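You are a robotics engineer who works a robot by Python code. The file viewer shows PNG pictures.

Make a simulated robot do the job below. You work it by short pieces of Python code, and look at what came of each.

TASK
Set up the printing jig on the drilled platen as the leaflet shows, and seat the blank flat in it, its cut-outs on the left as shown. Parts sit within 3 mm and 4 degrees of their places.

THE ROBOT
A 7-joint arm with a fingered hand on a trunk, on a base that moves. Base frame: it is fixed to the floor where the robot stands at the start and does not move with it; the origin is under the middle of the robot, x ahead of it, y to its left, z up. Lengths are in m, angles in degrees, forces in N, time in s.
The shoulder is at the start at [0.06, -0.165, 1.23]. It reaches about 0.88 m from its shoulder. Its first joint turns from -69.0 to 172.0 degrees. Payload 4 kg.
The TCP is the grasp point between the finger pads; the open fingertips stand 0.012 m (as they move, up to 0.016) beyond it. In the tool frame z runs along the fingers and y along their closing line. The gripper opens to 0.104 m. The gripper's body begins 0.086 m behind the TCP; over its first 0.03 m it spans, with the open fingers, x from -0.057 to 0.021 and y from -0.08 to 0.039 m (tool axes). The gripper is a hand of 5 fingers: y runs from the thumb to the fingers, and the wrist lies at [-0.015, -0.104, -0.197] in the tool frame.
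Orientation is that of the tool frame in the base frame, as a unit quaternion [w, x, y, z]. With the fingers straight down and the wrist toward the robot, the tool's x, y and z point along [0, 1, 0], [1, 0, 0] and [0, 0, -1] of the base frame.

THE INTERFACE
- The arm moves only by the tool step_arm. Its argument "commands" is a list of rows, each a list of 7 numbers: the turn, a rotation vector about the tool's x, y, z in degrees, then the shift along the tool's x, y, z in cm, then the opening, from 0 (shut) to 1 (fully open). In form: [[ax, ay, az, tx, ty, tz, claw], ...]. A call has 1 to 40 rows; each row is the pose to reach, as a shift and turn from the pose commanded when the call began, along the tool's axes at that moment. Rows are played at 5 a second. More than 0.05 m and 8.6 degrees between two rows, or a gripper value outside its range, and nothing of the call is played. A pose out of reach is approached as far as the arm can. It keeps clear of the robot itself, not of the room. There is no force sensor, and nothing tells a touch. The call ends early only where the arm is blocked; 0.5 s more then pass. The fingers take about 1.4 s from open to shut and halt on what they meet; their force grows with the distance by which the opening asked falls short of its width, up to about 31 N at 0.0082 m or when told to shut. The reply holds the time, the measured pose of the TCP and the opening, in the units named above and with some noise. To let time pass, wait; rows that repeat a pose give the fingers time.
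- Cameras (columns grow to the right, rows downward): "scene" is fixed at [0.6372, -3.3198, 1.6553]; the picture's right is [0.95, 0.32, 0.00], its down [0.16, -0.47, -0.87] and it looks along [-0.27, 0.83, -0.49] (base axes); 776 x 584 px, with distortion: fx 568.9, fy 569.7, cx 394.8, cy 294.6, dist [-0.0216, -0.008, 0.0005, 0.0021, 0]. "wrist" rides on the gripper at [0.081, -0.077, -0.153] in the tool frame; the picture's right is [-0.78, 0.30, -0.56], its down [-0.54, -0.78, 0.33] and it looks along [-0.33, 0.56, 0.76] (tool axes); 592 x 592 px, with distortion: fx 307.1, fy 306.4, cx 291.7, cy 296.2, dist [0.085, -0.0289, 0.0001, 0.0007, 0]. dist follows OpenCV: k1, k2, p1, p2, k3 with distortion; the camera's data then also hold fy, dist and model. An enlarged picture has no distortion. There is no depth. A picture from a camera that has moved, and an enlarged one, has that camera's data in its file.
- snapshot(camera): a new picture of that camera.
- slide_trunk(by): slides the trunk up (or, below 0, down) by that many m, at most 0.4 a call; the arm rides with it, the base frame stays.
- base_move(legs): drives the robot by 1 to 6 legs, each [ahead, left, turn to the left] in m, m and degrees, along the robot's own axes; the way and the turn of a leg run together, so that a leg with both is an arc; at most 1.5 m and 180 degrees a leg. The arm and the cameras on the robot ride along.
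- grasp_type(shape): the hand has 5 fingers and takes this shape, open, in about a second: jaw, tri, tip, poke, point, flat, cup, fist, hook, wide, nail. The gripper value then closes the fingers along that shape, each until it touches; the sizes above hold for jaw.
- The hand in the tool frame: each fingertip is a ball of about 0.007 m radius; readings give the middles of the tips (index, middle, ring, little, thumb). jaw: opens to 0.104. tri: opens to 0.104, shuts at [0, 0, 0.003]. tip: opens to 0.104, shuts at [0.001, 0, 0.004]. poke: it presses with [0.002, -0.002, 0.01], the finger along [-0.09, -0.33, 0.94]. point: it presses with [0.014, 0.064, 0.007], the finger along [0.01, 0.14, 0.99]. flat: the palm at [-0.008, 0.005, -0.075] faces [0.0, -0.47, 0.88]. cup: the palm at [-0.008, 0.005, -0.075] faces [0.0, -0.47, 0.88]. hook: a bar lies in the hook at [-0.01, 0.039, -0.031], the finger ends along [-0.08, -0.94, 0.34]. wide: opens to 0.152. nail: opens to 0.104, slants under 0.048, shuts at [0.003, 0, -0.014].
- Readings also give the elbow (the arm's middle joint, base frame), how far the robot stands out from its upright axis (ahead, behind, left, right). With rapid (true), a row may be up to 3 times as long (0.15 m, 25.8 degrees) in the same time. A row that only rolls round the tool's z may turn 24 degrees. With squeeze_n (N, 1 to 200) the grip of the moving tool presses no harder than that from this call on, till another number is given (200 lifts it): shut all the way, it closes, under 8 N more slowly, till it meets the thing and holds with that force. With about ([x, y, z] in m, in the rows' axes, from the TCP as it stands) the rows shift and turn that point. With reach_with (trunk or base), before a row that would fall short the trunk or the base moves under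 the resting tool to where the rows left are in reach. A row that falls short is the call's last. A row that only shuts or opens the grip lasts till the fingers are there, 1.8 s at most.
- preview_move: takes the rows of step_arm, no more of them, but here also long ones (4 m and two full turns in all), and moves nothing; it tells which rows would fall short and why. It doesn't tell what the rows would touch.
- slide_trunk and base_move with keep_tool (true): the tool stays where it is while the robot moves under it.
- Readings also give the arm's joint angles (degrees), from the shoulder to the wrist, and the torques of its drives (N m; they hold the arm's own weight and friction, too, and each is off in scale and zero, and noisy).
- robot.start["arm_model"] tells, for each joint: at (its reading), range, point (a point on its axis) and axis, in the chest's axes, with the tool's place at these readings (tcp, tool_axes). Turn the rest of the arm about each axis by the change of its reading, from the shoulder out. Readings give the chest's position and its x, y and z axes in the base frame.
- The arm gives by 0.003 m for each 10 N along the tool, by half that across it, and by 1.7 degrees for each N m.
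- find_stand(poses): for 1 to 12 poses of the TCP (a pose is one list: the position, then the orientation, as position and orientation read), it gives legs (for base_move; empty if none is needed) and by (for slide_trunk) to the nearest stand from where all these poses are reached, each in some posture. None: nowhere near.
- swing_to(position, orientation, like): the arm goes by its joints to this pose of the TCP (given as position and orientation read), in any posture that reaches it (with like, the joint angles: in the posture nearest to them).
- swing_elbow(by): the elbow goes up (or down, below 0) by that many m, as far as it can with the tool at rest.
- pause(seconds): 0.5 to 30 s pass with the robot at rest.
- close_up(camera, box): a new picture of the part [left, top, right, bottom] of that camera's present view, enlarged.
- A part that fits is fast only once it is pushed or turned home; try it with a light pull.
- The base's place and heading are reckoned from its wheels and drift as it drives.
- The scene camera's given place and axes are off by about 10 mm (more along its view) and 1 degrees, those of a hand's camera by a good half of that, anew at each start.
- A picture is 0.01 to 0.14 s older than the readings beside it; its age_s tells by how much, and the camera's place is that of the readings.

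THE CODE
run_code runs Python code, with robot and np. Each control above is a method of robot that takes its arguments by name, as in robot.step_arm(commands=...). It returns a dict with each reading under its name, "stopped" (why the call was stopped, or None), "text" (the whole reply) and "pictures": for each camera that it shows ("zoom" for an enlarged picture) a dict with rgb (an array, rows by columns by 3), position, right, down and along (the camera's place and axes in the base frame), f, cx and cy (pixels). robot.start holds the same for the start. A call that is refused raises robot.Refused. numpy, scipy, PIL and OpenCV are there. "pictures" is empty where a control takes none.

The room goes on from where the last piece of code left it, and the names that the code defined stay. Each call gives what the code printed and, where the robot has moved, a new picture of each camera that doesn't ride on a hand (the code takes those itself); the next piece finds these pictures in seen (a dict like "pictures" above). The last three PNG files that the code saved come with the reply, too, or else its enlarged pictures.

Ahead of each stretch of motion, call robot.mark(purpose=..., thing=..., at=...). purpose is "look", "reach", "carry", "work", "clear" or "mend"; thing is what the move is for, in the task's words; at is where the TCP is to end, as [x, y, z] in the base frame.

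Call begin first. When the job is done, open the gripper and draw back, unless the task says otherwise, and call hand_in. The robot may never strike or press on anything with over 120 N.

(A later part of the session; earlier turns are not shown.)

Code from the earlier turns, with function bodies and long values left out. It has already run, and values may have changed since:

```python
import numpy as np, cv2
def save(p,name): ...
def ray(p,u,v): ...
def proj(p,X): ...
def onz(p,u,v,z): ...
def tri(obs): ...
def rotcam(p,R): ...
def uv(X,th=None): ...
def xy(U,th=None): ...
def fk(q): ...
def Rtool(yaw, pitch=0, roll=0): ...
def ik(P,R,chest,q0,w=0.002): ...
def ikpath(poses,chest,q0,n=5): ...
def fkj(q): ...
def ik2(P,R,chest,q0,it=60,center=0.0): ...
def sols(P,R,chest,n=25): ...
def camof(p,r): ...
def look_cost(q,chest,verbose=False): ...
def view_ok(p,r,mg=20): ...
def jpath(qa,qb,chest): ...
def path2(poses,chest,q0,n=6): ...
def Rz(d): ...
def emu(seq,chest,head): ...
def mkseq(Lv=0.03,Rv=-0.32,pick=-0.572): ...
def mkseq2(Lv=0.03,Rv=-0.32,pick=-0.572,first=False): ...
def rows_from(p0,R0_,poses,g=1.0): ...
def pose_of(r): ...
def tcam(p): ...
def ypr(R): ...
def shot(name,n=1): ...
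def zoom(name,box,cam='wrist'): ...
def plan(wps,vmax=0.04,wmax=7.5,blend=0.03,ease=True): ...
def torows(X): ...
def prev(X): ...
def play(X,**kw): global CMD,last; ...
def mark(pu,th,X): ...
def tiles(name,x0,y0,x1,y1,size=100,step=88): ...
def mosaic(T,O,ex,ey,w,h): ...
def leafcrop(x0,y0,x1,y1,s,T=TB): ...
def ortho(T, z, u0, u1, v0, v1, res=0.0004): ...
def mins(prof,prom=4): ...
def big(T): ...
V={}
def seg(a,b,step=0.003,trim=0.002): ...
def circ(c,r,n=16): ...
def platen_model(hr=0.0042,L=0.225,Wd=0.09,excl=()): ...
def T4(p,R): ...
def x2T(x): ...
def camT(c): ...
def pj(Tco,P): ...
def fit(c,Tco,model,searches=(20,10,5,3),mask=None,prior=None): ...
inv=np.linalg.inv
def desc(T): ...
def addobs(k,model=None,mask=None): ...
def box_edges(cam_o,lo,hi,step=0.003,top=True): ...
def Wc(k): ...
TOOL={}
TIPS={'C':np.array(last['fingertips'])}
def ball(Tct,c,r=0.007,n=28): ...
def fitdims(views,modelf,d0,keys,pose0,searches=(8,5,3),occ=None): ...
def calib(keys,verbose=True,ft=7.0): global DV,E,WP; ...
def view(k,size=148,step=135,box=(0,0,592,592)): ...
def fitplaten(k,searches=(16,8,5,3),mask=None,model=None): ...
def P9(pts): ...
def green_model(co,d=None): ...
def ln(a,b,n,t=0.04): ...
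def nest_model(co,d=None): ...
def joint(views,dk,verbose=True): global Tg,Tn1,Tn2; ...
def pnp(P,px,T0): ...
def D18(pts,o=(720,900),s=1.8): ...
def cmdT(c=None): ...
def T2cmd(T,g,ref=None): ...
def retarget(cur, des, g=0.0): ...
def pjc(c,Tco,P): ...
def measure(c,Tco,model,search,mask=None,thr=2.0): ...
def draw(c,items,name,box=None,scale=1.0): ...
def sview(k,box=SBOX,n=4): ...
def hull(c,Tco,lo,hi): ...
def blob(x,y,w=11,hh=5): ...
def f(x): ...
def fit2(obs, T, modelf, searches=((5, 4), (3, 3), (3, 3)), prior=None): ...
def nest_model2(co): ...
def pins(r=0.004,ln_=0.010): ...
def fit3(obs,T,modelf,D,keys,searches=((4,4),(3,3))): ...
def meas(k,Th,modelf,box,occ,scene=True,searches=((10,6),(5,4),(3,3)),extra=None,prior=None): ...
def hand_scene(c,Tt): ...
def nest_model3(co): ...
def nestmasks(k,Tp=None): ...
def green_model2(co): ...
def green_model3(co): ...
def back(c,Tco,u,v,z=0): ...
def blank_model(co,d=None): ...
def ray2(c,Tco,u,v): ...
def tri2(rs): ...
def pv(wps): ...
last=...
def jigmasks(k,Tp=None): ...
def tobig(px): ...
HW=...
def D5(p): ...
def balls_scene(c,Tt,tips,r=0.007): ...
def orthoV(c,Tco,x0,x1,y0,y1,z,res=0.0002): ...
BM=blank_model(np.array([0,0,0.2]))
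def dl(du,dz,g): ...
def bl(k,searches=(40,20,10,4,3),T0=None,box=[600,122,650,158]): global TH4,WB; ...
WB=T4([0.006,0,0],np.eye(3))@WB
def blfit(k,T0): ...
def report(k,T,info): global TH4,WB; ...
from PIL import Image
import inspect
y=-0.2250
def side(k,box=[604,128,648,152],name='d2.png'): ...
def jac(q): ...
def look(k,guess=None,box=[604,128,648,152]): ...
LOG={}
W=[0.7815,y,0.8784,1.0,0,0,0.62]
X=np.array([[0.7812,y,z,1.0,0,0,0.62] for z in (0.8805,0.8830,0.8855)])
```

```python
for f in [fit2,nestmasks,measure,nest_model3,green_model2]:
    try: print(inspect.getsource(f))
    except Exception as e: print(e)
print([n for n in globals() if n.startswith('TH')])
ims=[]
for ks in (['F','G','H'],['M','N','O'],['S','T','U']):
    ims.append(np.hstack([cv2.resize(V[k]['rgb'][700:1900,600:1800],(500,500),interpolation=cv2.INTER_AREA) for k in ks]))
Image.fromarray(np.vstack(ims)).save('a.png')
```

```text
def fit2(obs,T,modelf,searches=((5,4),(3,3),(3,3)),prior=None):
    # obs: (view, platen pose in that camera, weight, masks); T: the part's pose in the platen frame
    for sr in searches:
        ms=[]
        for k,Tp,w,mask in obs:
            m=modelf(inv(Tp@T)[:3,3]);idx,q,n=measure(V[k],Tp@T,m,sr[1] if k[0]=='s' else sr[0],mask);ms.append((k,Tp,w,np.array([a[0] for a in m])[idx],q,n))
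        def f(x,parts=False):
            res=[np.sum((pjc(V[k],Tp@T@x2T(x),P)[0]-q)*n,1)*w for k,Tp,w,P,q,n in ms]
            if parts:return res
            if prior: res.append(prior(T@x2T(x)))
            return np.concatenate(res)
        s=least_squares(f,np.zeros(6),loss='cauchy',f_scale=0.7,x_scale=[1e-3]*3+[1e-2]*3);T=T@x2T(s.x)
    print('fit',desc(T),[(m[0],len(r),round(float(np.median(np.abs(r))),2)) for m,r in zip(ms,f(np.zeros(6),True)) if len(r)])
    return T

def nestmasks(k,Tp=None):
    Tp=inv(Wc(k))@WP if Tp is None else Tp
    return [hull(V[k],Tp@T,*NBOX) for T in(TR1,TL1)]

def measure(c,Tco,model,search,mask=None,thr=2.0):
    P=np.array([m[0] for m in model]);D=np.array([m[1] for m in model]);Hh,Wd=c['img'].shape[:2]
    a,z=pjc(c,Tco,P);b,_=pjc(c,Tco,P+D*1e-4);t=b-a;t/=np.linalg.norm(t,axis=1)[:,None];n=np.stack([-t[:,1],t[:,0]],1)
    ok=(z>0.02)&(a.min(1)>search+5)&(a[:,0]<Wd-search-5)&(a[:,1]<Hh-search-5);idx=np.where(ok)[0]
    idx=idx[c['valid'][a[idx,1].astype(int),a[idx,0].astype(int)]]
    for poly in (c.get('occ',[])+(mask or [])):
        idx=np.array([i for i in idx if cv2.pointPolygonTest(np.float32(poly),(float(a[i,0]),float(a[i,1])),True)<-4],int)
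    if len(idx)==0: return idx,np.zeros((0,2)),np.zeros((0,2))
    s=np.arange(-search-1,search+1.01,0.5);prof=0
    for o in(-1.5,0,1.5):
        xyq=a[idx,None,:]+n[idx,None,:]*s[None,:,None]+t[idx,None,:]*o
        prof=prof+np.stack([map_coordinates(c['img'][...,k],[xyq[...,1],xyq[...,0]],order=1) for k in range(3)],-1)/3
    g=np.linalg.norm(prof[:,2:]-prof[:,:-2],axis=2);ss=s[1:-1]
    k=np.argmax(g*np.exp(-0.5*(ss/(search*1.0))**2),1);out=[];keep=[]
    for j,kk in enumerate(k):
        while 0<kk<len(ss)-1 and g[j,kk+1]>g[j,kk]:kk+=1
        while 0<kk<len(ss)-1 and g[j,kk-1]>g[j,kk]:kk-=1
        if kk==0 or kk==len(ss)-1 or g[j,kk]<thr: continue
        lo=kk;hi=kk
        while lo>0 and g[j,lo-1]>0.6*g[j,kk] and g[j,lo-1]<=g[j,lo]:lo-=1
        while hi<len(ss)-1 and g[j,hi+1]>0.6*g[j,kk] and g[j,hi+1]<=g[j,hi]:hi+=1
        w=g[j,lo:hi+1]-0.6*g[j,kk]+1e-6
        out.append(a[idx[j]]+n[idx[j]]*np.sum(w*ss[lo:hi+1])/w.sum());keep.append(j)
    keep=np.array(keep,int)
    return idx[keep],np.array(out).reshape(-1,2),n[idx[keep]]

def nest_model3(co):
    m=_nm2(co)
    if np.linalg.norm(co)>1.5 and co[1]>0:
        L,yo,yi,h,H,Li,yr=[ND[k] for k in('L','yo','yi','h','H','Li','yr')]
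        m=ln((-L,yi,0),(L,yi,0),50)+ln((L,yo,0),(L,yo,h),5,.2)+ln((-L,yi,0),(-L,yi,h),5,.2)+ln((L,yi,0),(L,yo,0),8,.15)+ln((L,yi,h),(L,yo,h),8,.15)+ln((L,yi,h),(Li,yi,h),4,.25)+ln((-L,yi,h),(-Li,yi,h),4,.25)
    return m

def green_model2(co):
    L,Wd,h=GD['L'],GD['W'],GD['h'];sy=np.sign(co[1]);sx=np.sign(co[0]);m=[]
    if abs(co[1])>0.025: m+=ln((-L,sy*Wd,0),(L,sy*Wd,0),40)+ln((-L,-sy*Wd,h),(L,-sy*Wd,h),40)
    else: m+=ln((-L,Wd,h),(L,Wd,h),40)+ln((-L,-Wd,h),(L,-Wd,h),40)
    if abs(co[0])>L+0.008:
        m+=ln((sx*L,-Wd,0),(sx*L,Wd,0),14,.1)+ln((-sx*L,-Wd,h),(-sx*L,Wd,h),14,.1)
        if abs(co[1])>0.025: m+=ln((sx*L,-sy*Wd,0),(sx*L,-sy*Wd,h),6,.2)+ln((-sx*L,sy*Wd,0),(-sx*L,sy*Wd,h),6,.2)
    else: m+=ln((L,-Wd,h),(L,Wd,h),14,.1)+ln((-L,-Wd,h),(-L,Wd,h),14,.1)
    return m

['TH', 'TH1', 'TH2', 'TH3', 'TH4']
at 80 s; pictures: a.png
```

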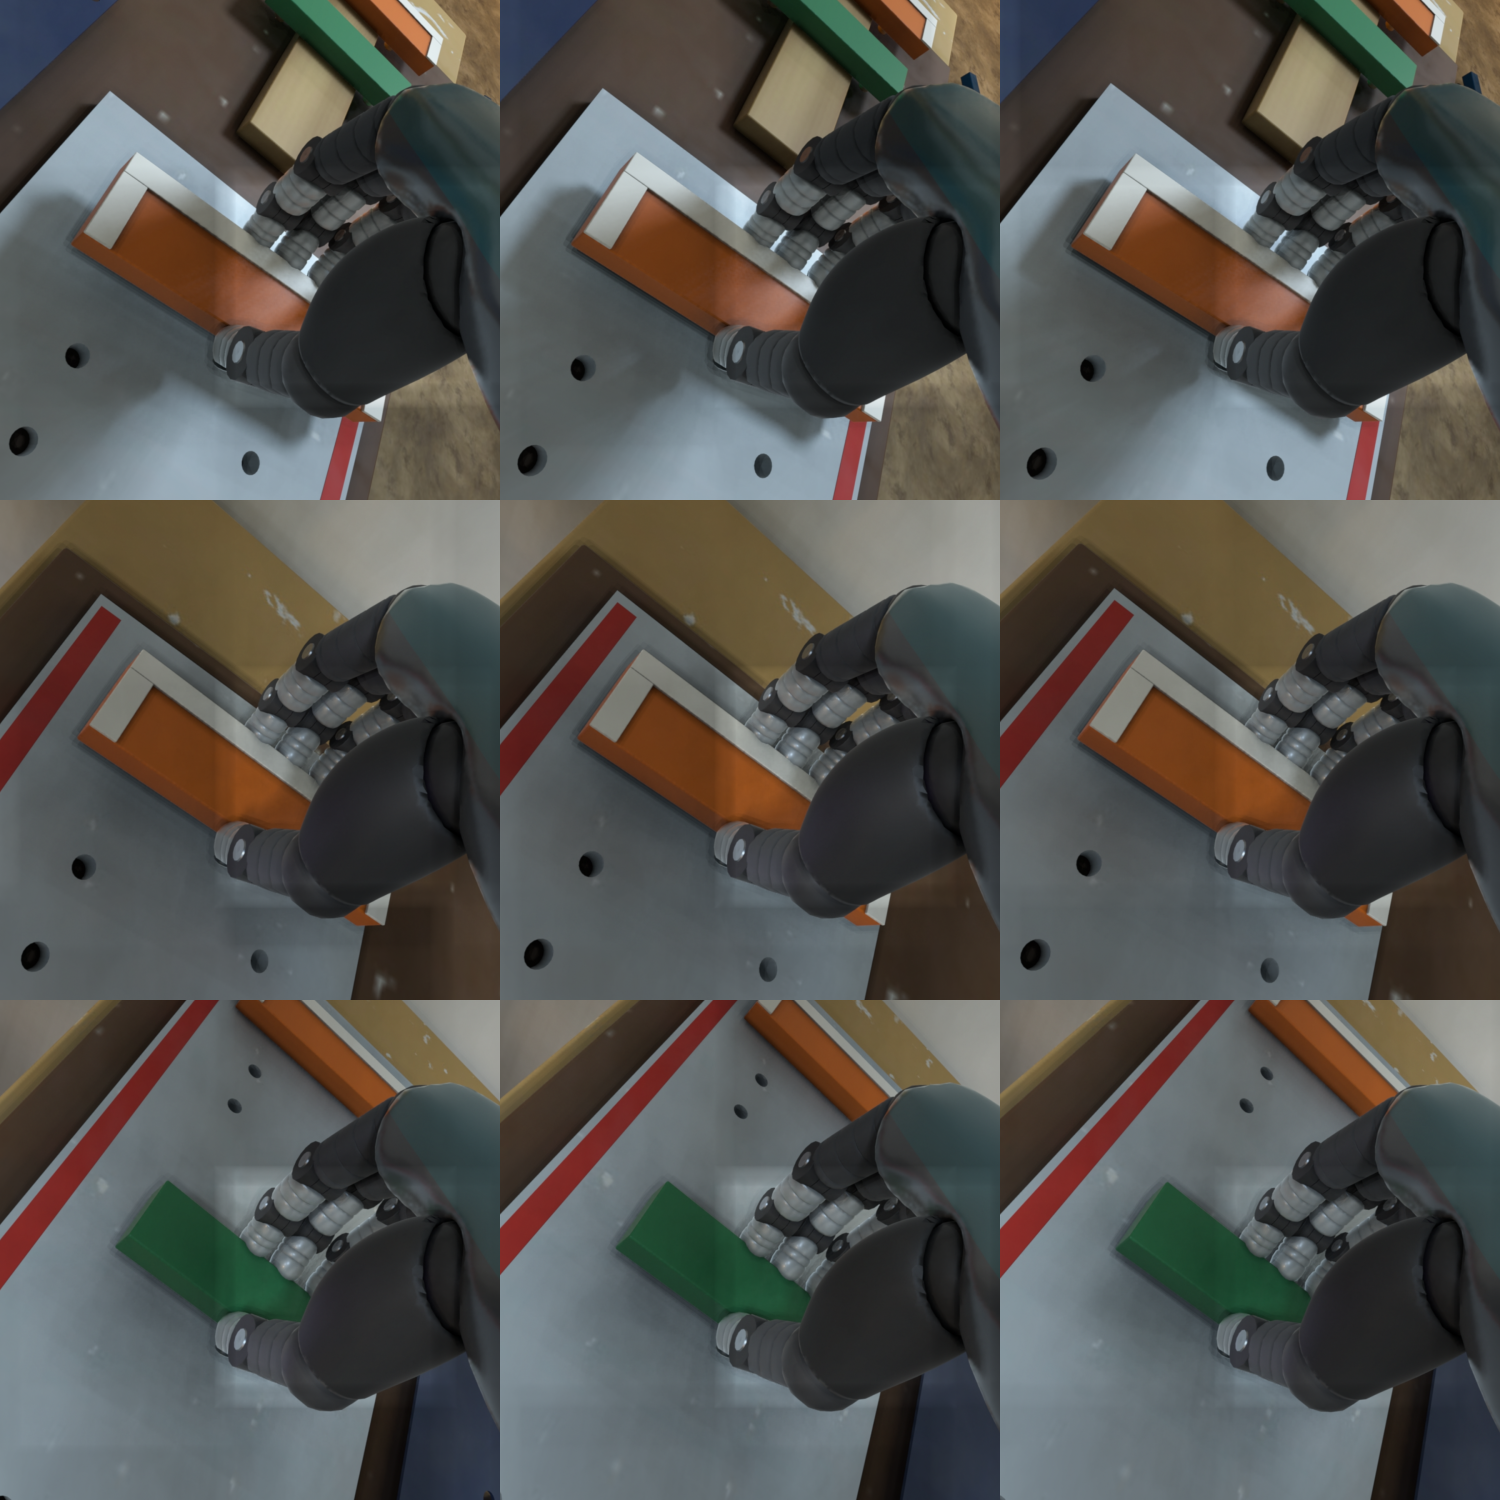

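```python
def shift(a,b,cx,cy,h=30):
    A=cv2.cvtColor(V[a]['rgb'],cv2.COLOR_RGB2GRAY).astype(np.float32)[cy-h:cy+h,cx-h:cx+h];B=cv2.cvtColor(V[b]['rgb'],cv2.COLOR_RGB2GRAY).astype(np.float32)[cy-h:cy+h,cx-h:cx+h]
    M=np.eye(2,3,dtype=np.float32);cc,M=cv2.findTransformECC(A,B,M,cv2.MOTION_TRANSLATION,(3,100,1e-5),None,3);return np.round(M[:,2],2),round(cc,3)
for a,b in(('F','G'),('G','H'),('H','I'),('I','J'),('J','K')): print(a,b,shift(a,b,int(600+148*2.4),int(700+188*2.4),22))
for a,b in(('M','N'),('N','O'),('O','P'),('P','Q')): print(a,b,shift(a,b,int(600+153*2.4),int(700+185*2.4),22))
for a,b in(('S','T'),('T','U'),('U','W')): print(a,b,shift(a,b,int(600+167*2.4),int(700+183*2.4),22))
# thumb slant in the side view
for k in ('A1','A2','A3','A4'):
    c=V['s'+k];a,_=pjc(c,inv(camT(c)),np.array([[0.72,-0.226,0.88],[0.72,-0.226,0.90],[0.74,-0.226,0.88],[0.72,-0.206,0.88]]));print(k,np.round((a[1:]-a[0])*2/20,2).tolist())
row=[]
for k in ('A1','A2','A3','A4'):
    im=np.clip((V['s'+k]['rgb']/255.)**0.7*255,0,255).astype(np.uint8)
    row.append(np.vstack([cv2.resize(im[200:345,140:265],None,fx=4,fy=4,interpolation=cv2.INTER_CUBIC),cv2.resize(im[190:335,480:605],None,fx=4,fy=4,interpolation=cv2.INTER_CUBIC)]))
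Image.fromarray(np.hstack(row)).save('a.png')
```

```text
F G (array([0.05, 0.13], dtype=float32), 0.997)
G H (array([-1.36,  2.92], dtype=float32), 0.981)
H I (array([ 1.52, -1.02], dtype=float32), 0.999)
I J (array([ 0.45, -0.22], dtype=float32), 0.968)
J K (array([ 1.25, -0.02], dtype=float32), 0.99)
M N (array([-0.02, -0.01], dtype=float32), 0.999)
N O (array([0.56, 0.83], dtype=float32), 0.999)
O P (array([-1.63,  2.6 ], dtype=float32), 0.999)
P Q (array([ 1.91, -0.99], dtype=float32), 0.999)
S T (array([-0.34,  1.67], dtype=float32), 0.95)
T U (array([-0.68,  1.88], dtype=float32), 0.998)
U W (array([1.7 , 0.45], dtype=float32), 0.973)
A1 [[1.03, -5.55], [5.38, -0.07], [-2.15, -1.35]]
A2 [[1.03, -5.55], [5.38, -0.07], [-2.15, -1.35]]
A3 [[1.03, -5.55], [5.38, -0.07], [-2.15, -1.35]]
A4 [[1.03, -5.55], [5.38, -0.07], [-2.15, -1.35]]
at 80 s; pictures: a.png
```

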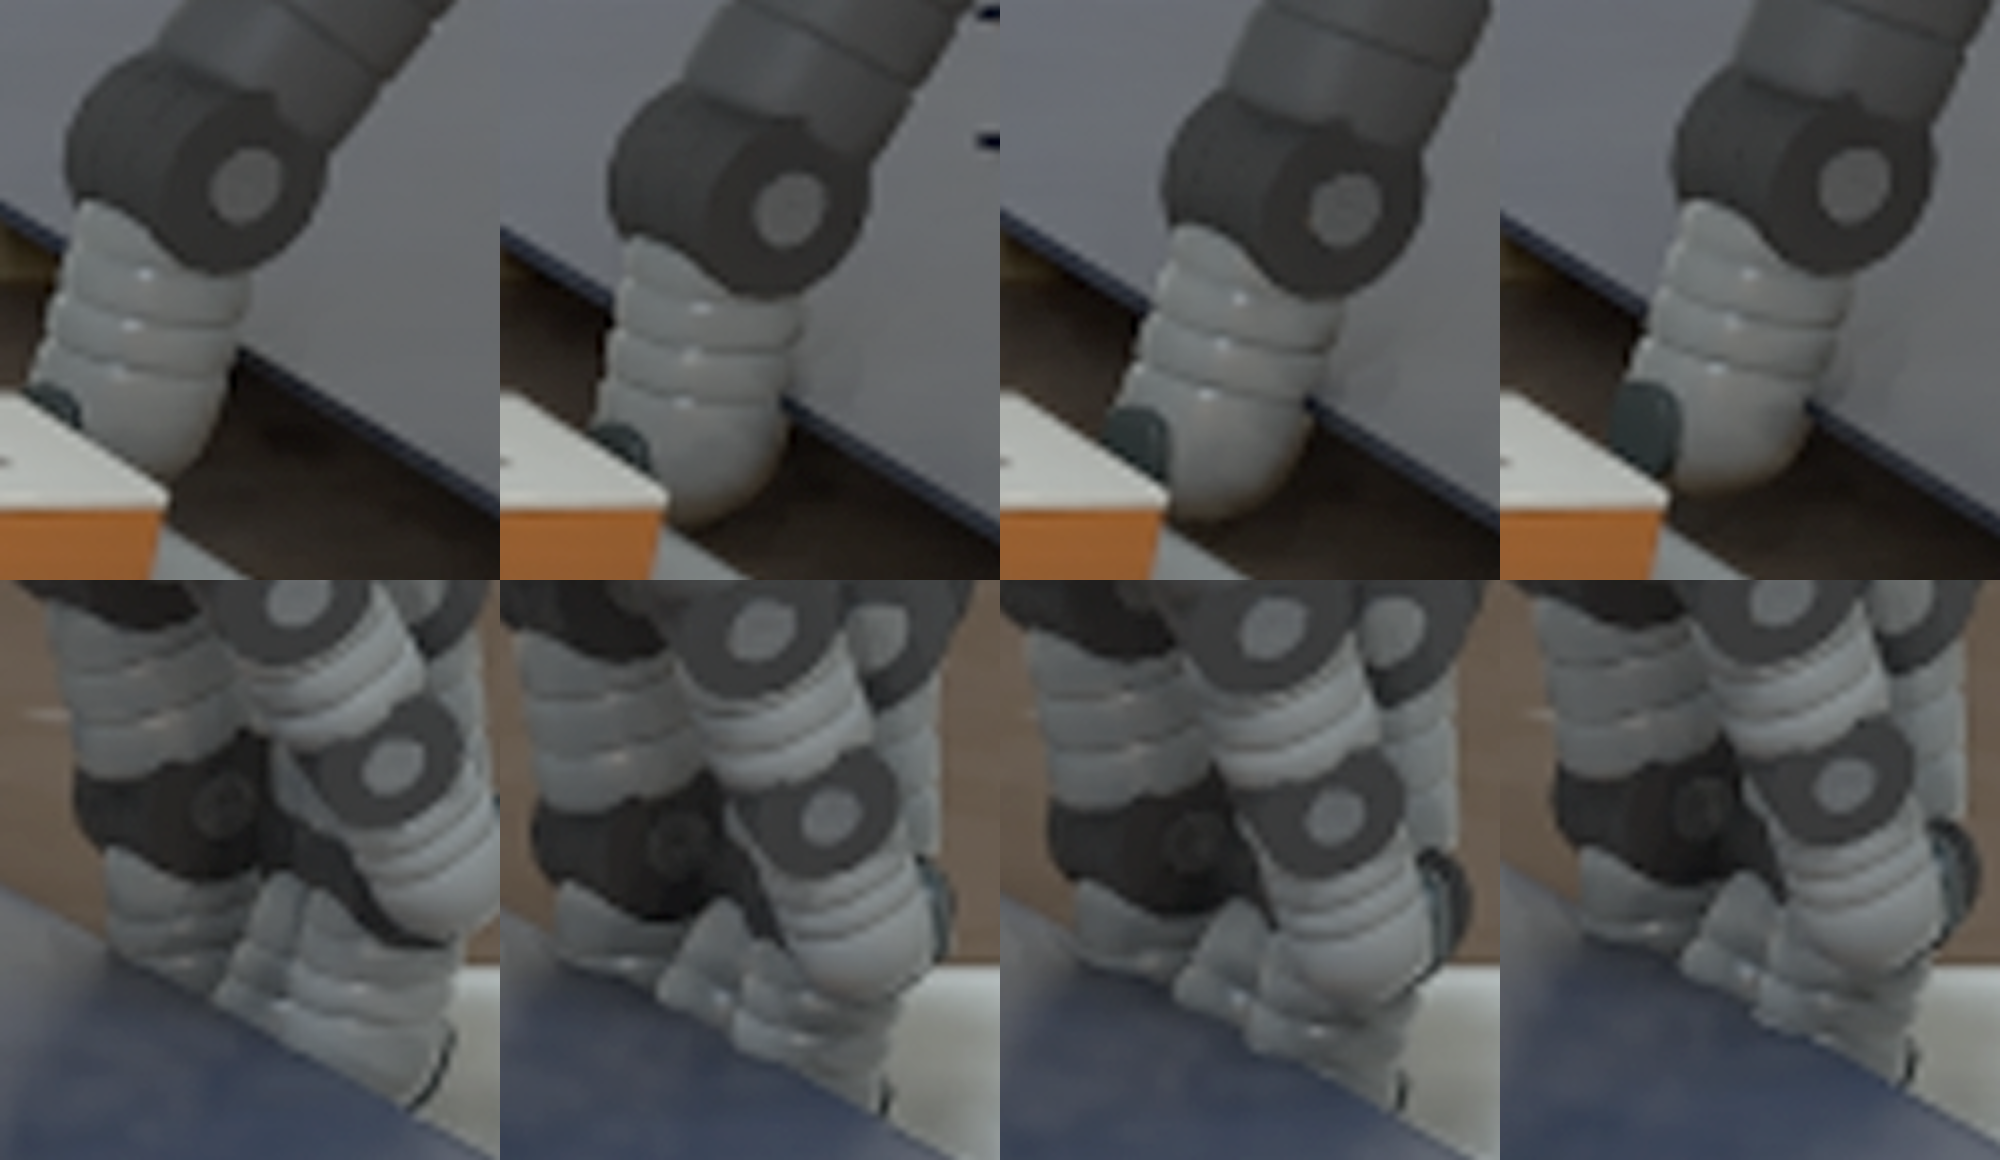

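```python
yy=-0.2275
X=np.array([[0.7800,y,0.8820,1.0,0,0,0.62],
            [0.7790,y,0.8808,1.0,0.3,0,0.70],
            [0.7788,y-0.001,0.8805,2.0,1.2,0,0.80],
            [0.7775,yy,0.8802,3.0,2.3,0,0.83],
            [0.7765,yy,0.8800,3.0,2.3,0,0.83]])
mark('mend','blank',X[-1])
r=play(X)
look('A5',T4([0.784,-0.2288,0.8852],Rz(0.7)))
```

```text
stopped None | pos [ 0.7769 -0.228   0.879 ] err mm [ 0.4 -0.5 -1. ] ang err [0.12 0.08 0.12] w 0.1327 
 q [57.0, 31.4, -98.5, 89.0, 21.4, -55.0, 83.1] tau [15.95, 1.3, 4.73, 4.06, -0.43, 0.2, -0.13] chest z 1.389
{'n': 186, 'mad': 0.2457622341519235, 'inl': 142} in tool (array([-0.    ,  0.0045, -0.0075]), array([ 92.3 ,   2.7 , 179.58])) world (array([ 0.782 , -0.2286,  0.8853]), array([ 0.55, -0.36, -0.18]))
tips in blank frame [[68.3, 8.5, -5.1], [71.6, -8.0, -4.4], [68.2, -24.4, -3.6], [65.7, -39.9, 16.4], [-74.6, -2.7, 0.5]]
tips [[5.7, 73.2, -5.5], [-11.0, 75.8, -6.5], [-27.2, 71.7, -7.3], [-42.4, 67.7, -27.2], [0.3, -70.1, -4.5]]
tips world [[0.8498, -0.2184, 0.8815], [0.8534, -0.2349, 0.8823], [0.8502, -0.2513, 0.8833], [0.8478, -0.2667, 0.9033], [0.7071, -0.2316, 0.8864]]
at 81 s; pictures: scene, d1.png, d2.png
```

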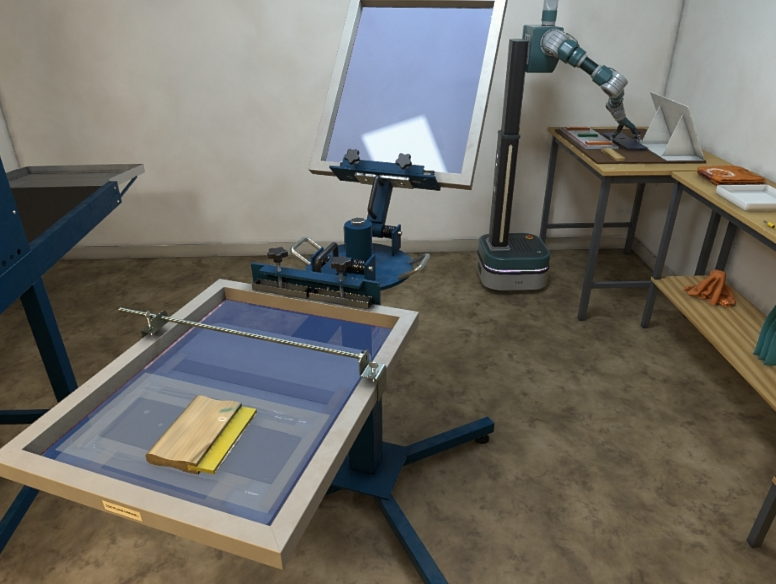

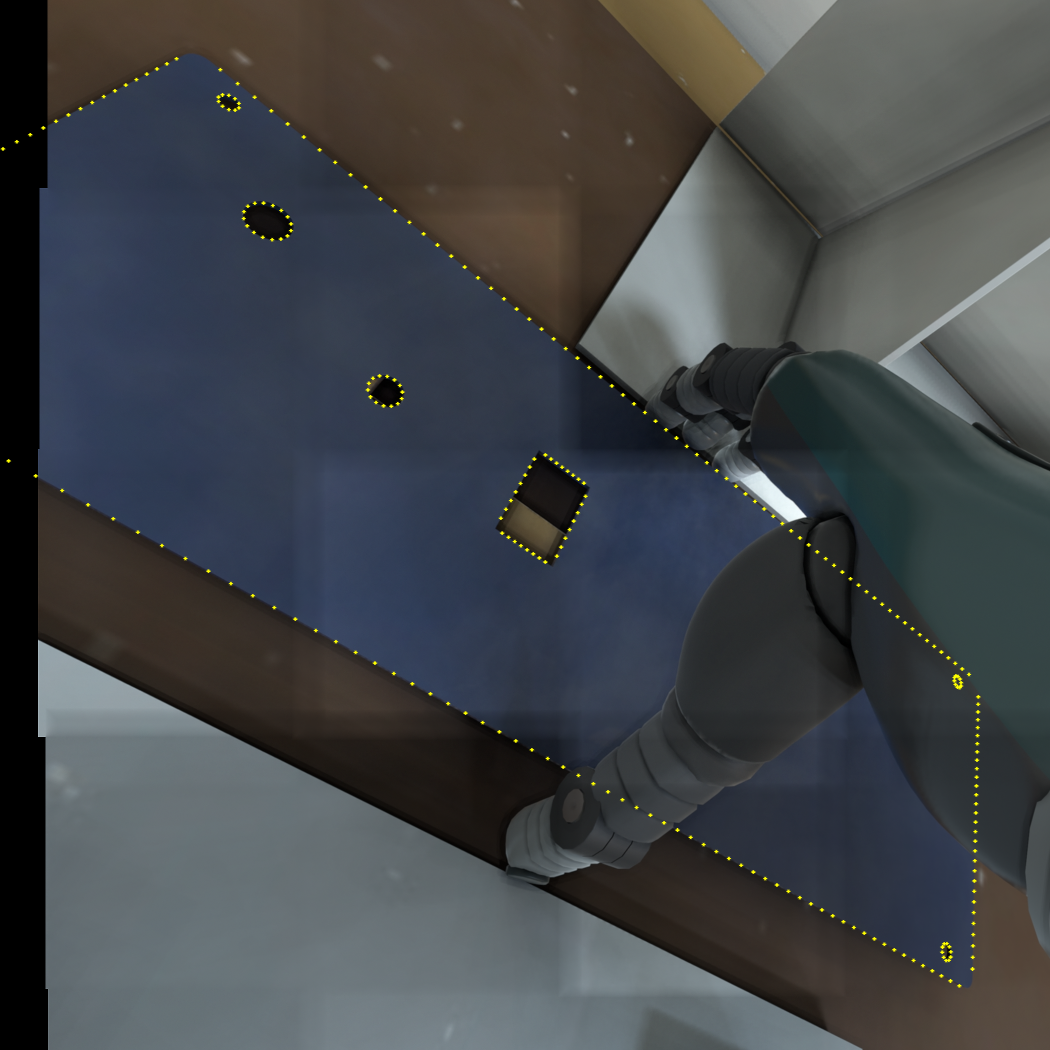

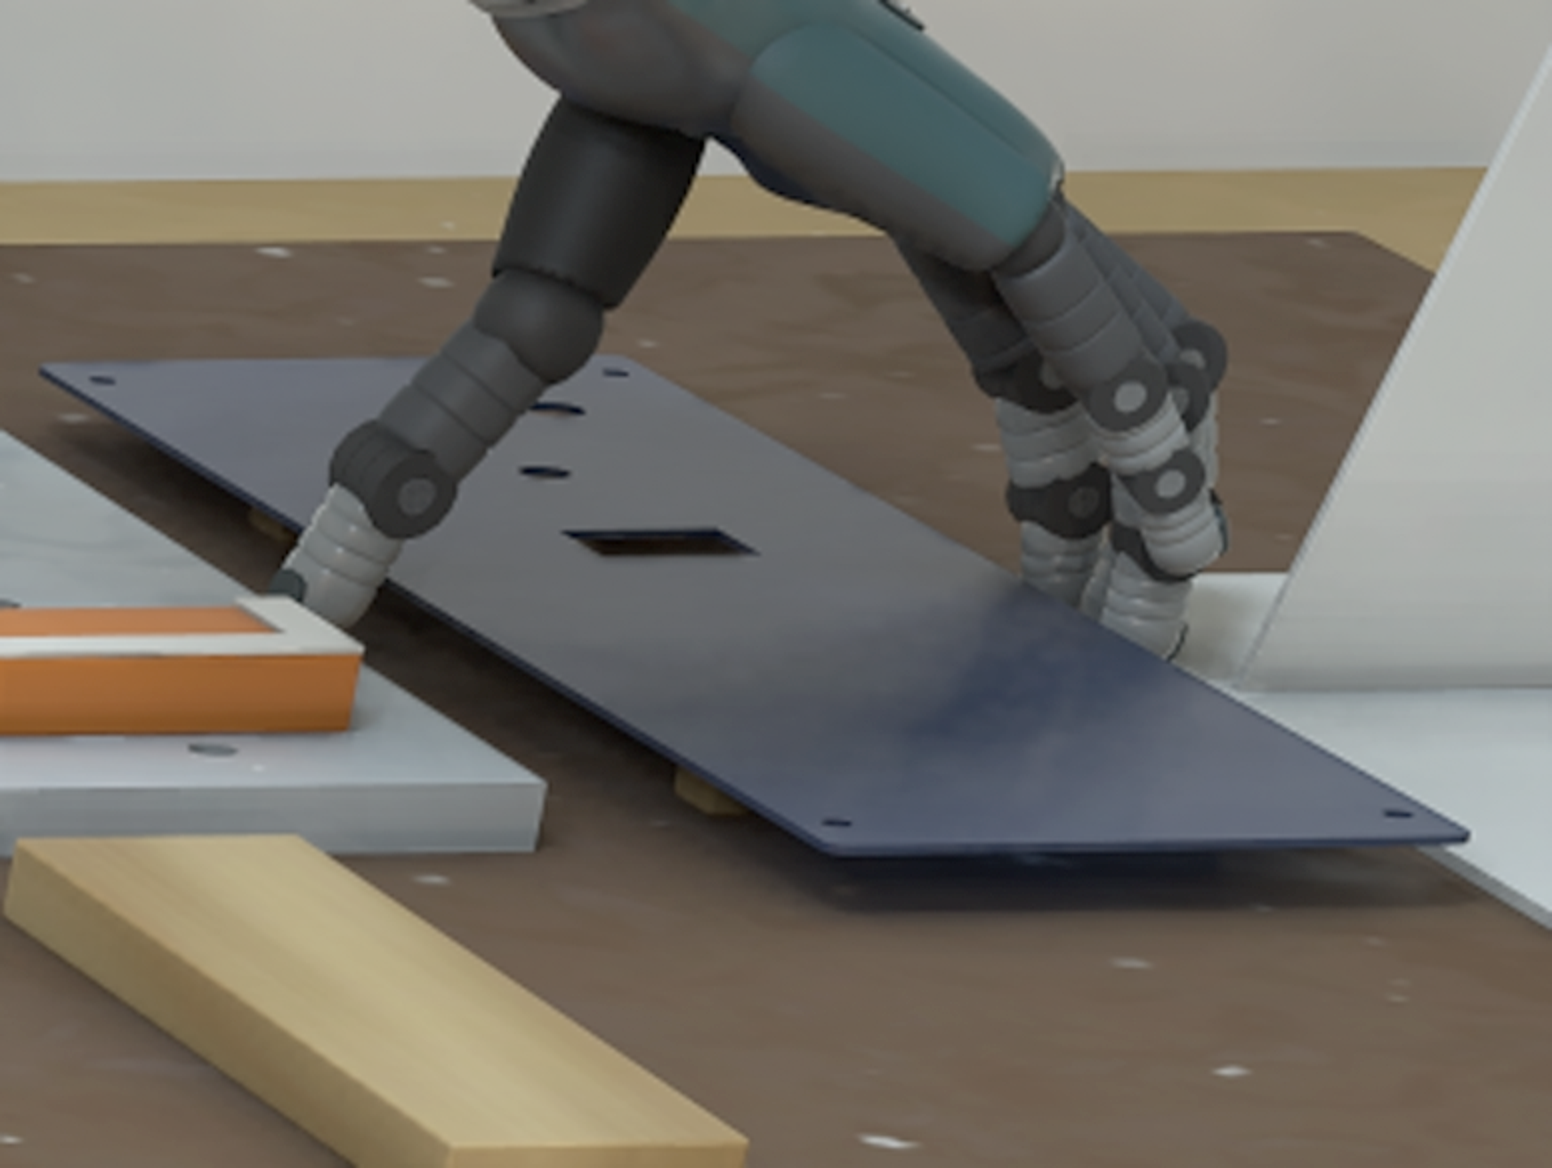

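```python
W=[0.7735,yy,0.8806,3.0,2.3,0,0.62]
X=np.array([[0.7750,yy,0.8803,3.0,2.3,0,0.80],
            [0.7735,yy,0.8806,3.0,2.3,0,0.77],
            [0.7735,yy,0.8806,3.0,2.3,0,0.70]]+[W]*5)
mark('reach','blank',X[-1])
r=play(X,squeeze_n=16)
look('A6')
```

```text
stopped None | pos [ 0.7734 -0.227   0.8821] err mm [-0.1  0.5  1.5] ang err [-0.13 -0.21  0.3 ] w 0.117 
 q [56.9, 31.7, -98.4, 89.9, 20.8, -55.5, 83.5] tau [13.19, 0.6, 3.64, 3.35, 0.12, 0.0, -0.18] chest z 1.3891
{'n': 186, 'mad': 0.3381002497007556, 'inl': 140} in tool (array([-0.0008,  0.0028, -0.005 ]), array([ 92.03,   2.31, 179.53])) world (array([ 0.7788, -0.2283,  0.8849]), array([ 0.96, -0.13, -0.12]))
tips in blank frame [[62.9, 9.0, -5.8], [62.1, -7.7, -6.7], [62.6, -23.6, -6.0], [56.5, -39.8, 11.7], [-63.2, -0.3, -2.8]]
tips [[5.9, 66.1, -1.7], [-10.7, 64.8, -0.9], [-26.6, 64.7, -1.8], [-42.4, 57.3, -19.3], [1.1, -60.2, 0.3]]
tips world [[0.8392, -0.2178, 0.8814], [0.8387, -0.2344, 0.8806], [0.8394, -0.2503, 0.8814], [0.8334, -0.2665, 0.8991], [0.7133, -0.2289, 0.884]]
at 83 s; pictures: scene, d1.png, d2.png
```

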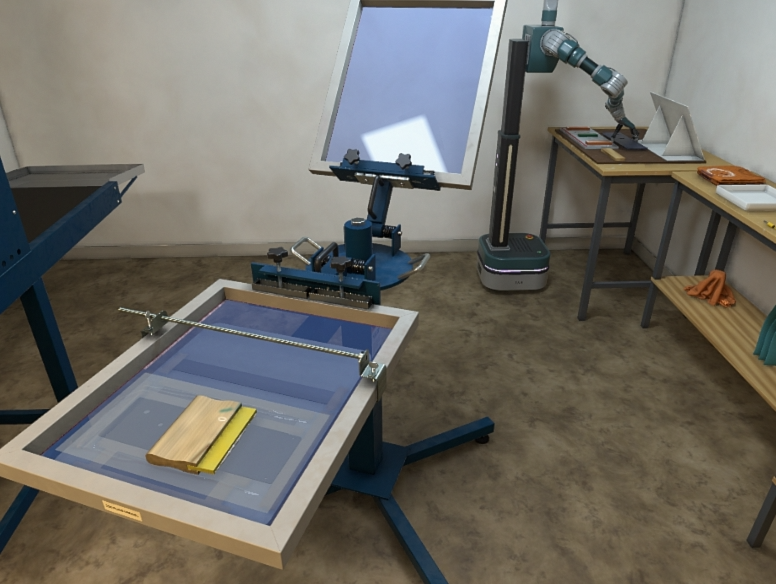

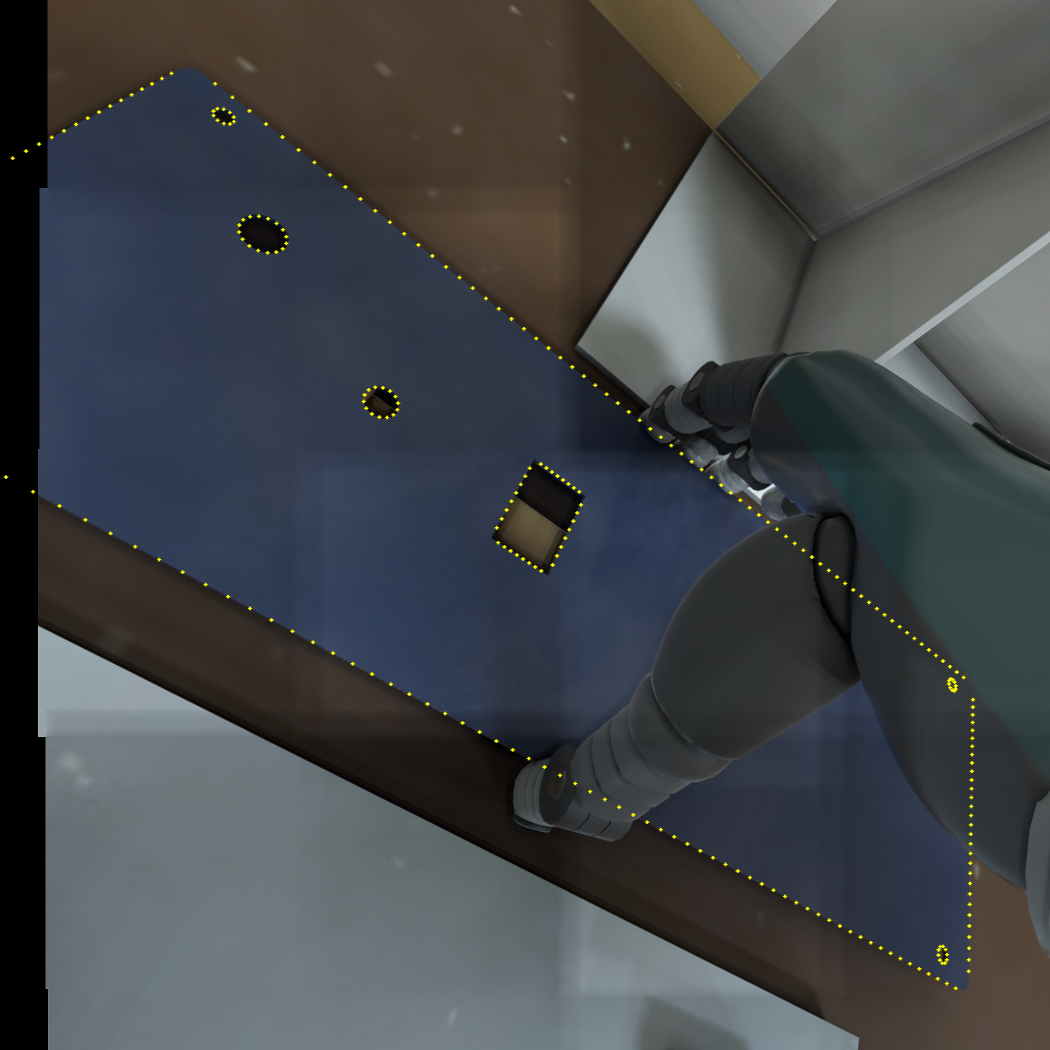

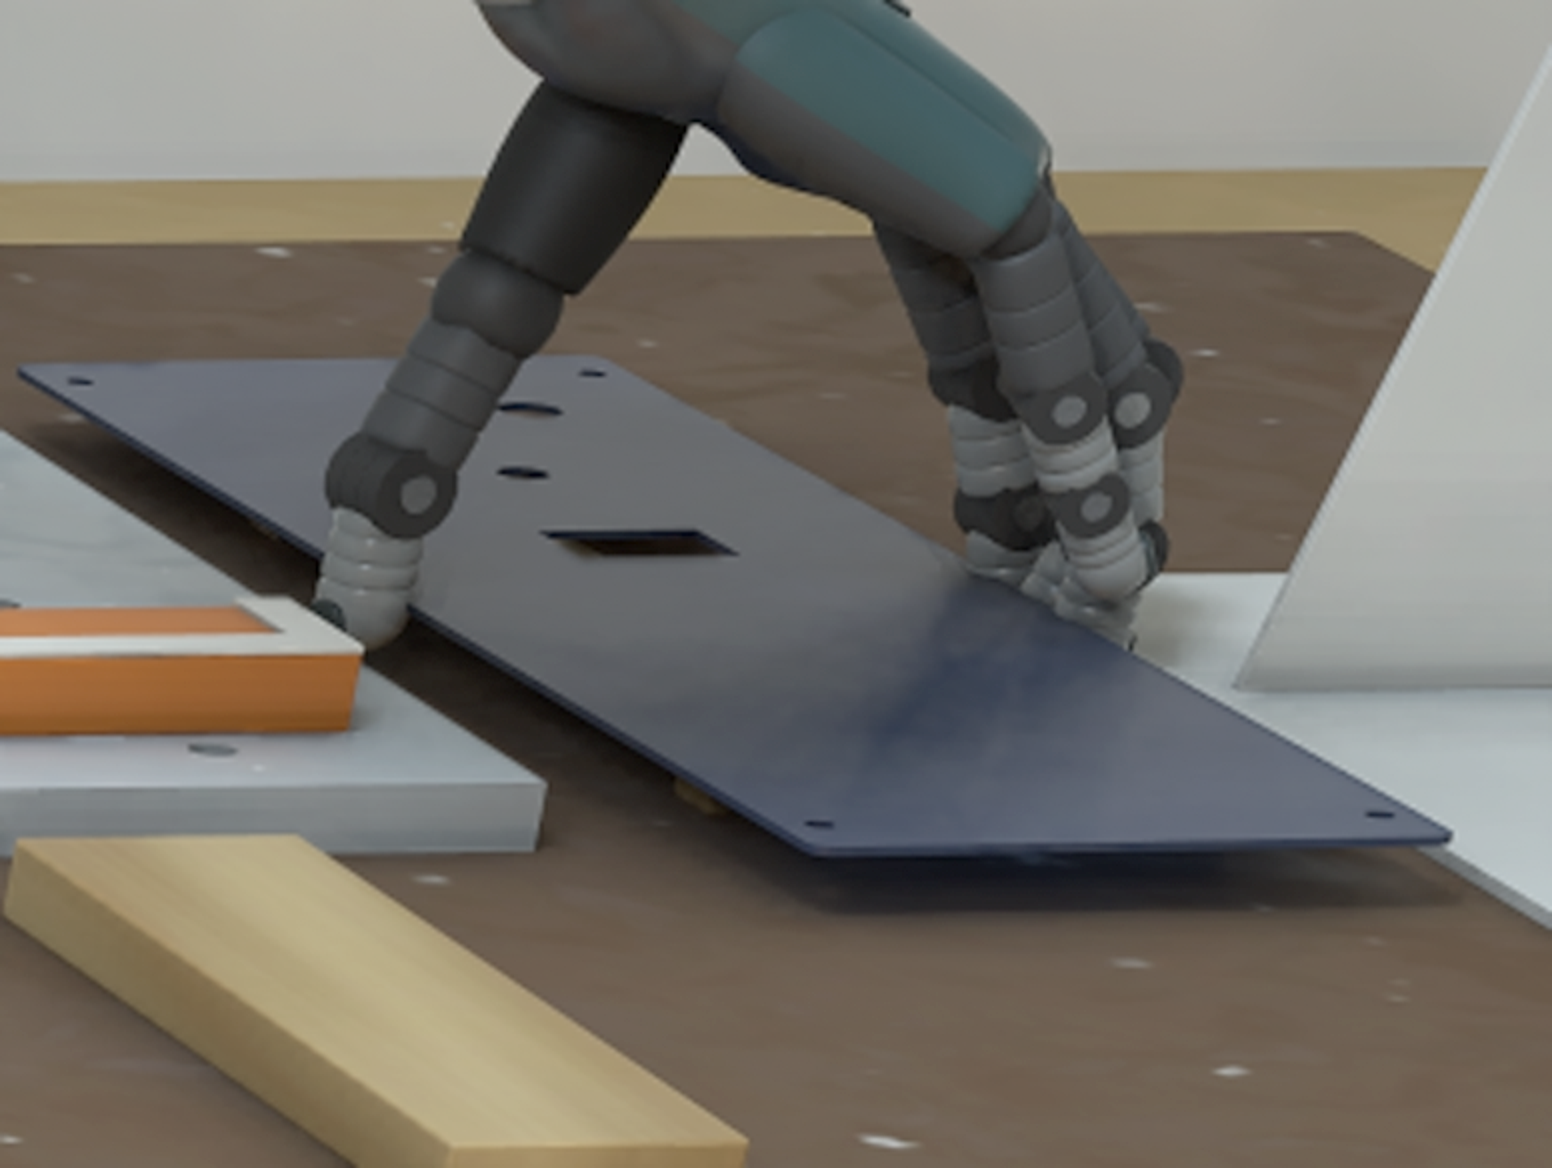

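```python
W=[0.7778,yy,0.8795,3.0,-0.6,0,0.62]
X=np.array([[0.7765,yy,0.8803,3.0,1.2,0,0.785],
            [0.7778,yy,0.8797,3.0,-0.2,0,0.785],
            [0.7778,yy,0.8795,3.0,-0.6,0,0.785],
            [0.7778,yy,0.8795,3.0,-0.6,0,0.70]]+[W]*4)
mark('reach','blank',X[-1])
r=play(X,squeeze_n=15)
look('A7')
```

```text
stopped None | pos [ 0.7775 -0.228   0.8806] err mm [-0.3 -0.5  1.1] ang err [0.18 0.09 0.05] w 0.1108 
 q [55.9, 31.8, -98.1, 90.0, 16.6, -55.6, 85.4] tau [13.88, 0.75, 3.63, 2.38, -0.32, -0.04, -0.15] chest z 1.3909
{'n': 189, 'mad': 0.2650069662873273, 'inl': 144} in tool (array([-0.0006,  0.0004, -0.0052]), array([ 92.58,  -0.27, 179.72])) world (array([ 0.7783, -0.2291,  0.886 ]), array([ 0.57, -0.07, -0.16]))
tips in blank frame [[63.1, 9.1, -4.7], [61.8, -7.7, -6.6], [62.3, -23.1, -3.7], [58.4, -40.0, 13.8], [-63.6, -2.9, -5.6]]
tips [[5.6, 63.8, -0.1], [-11.1, 61.7, 1.7], [-26.5, 61.6, -1.3], [-43.1, 57.0, -18.9], [-0.6, -63.3, 0.1]]
tips world [[0.8409, -0.2189, 0.8813], [0.8398, -0.2357, 0.8794], [0.8405, -0.251, 0.8824], [0.8367, -0.2679, 0.9], [0.7144, -0.2321, 0.8799]]
at 86 s; pictures: scene, d1.png, d2.png
```

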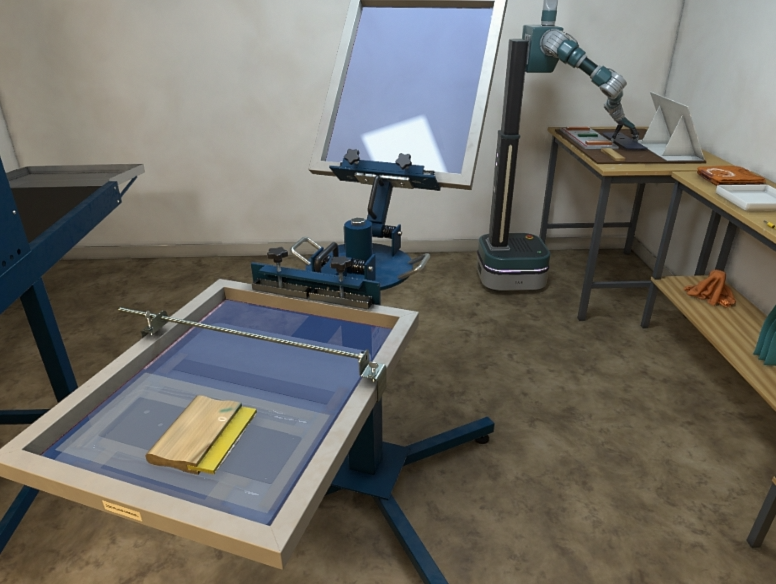

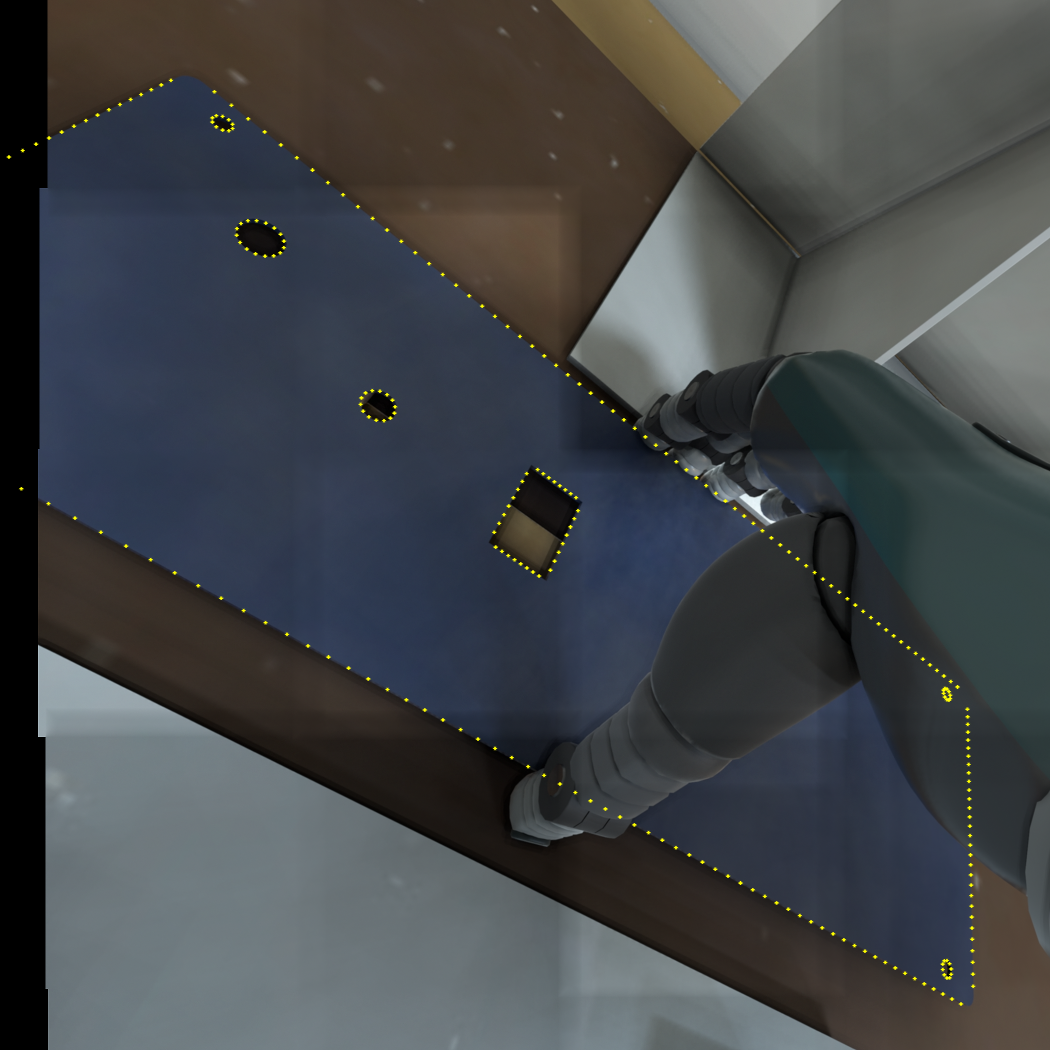

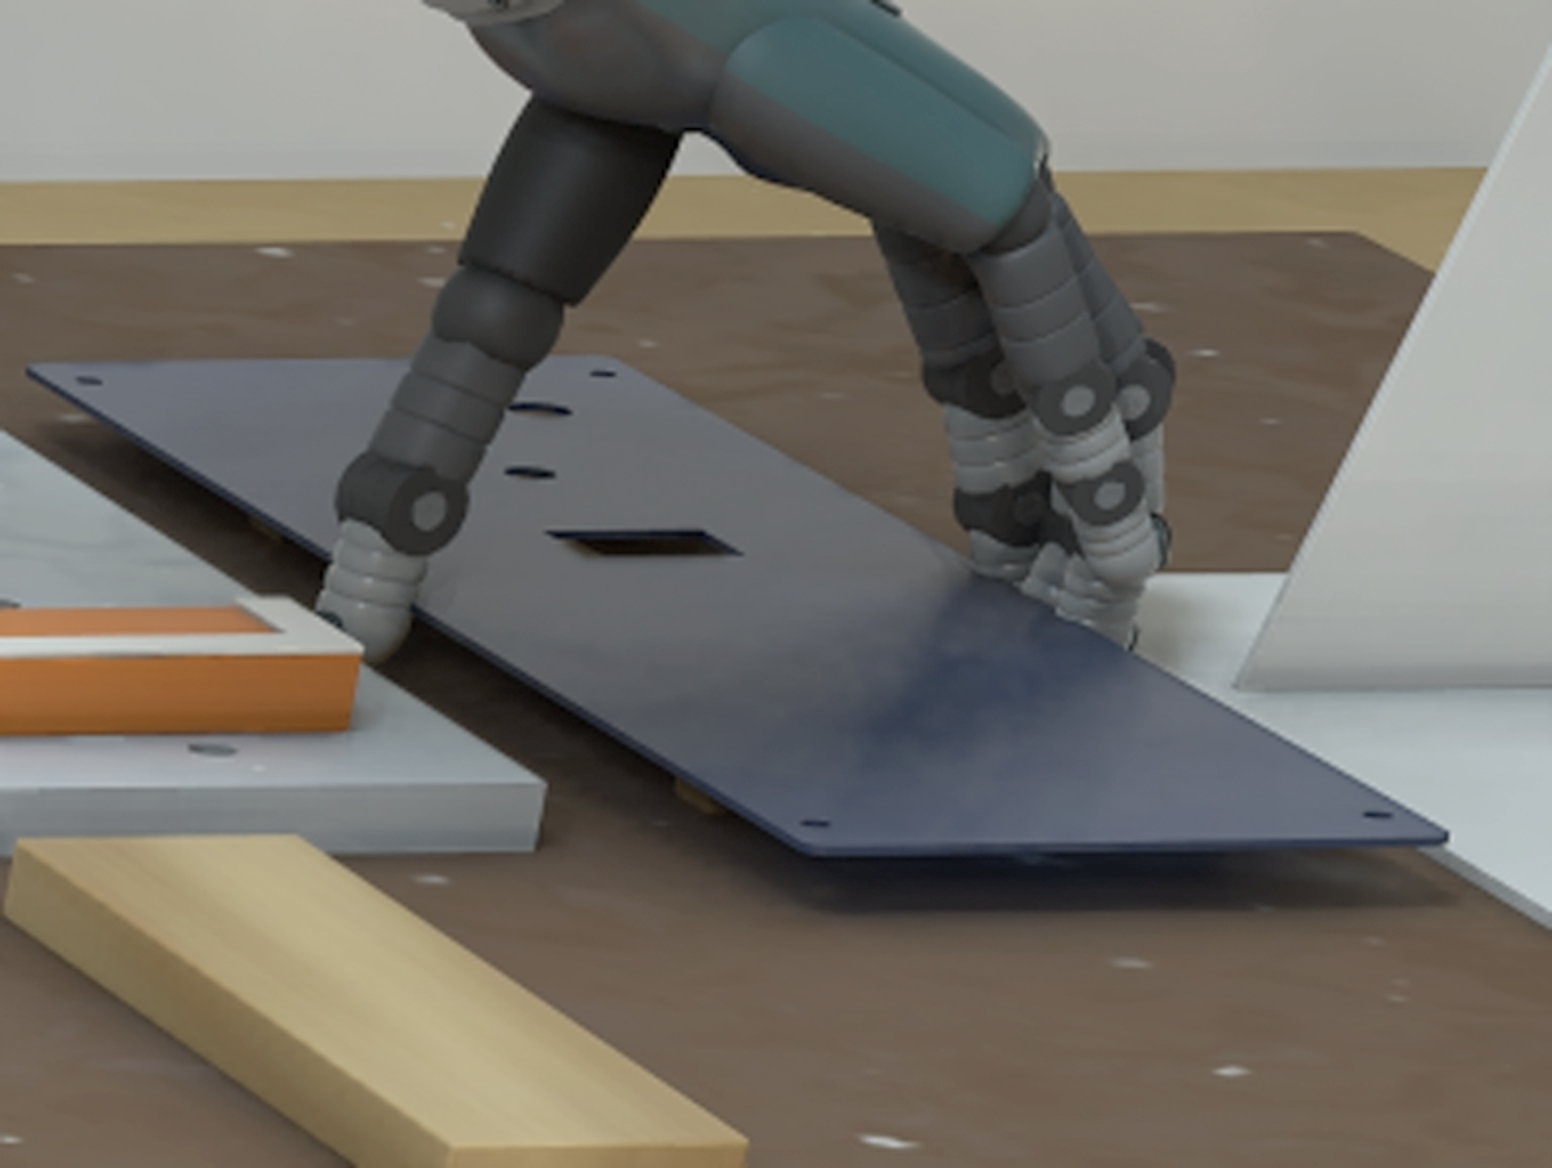

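```python
X=np.array([[0.7778,yy,z,3.0,-0.6,0,0.62] for z in (0.8815,0.8835,0.8852)])
mark('carry','blank',[0.6084,-0.131,0.90])
r=play(X)
look('A8',T4([0,0,0.002],np.eye(3))@WB)
```

```text
stopped None | pos [ 0.7766 -0.229   0.8838] err mm [-1.2 -1.5 -1.4] ang err [0.12 0.34 0.03] w 0.1101 
 q [56.1, 32.1, -98.0, 90.7, 17.1, -56.0, 85.1] tau [16.45, 1.13, 6.4, 3.56, -1.16, -0.1, -0.04] chest z 1.3883
{'n': 191, 'mad': 0.25594203835343854, 'inl': 147} in tool (array([-0.0005,  0.0007, -0.0031]), array([ 92.79,   0.69, 179.74])) world (array([ 0.7793, -0.2288,  0.887 ]), array([ 0.21, -1.03, -0.18]))
tips in blank frame [[62.6, 9.1, -3.7], [61.3, -7.6, -5.5], [62.8, -24.9, -3.1], [58.5, -39.9, 14.9], [-62.5, -2.3, -2.1]]
tips [[5.6, 63.8, -0.1], [-11.1, 61.7, 1.7], [-28.4, 62.3, -0.8], [-43.1, 57.0, -18.9], [0.3, -61.8, -0.2]]
tips world [[0.84, -0.2199, 0.8842], [0.8388, -0.2367, 0.8824], [0.8403, -0.254, 0.8849], [0.8358, -0.269, 0.9029], [0.7149, -0.2321, 0.8837]]
at 87 s; pictures: scene, d1.png, d2.png
```

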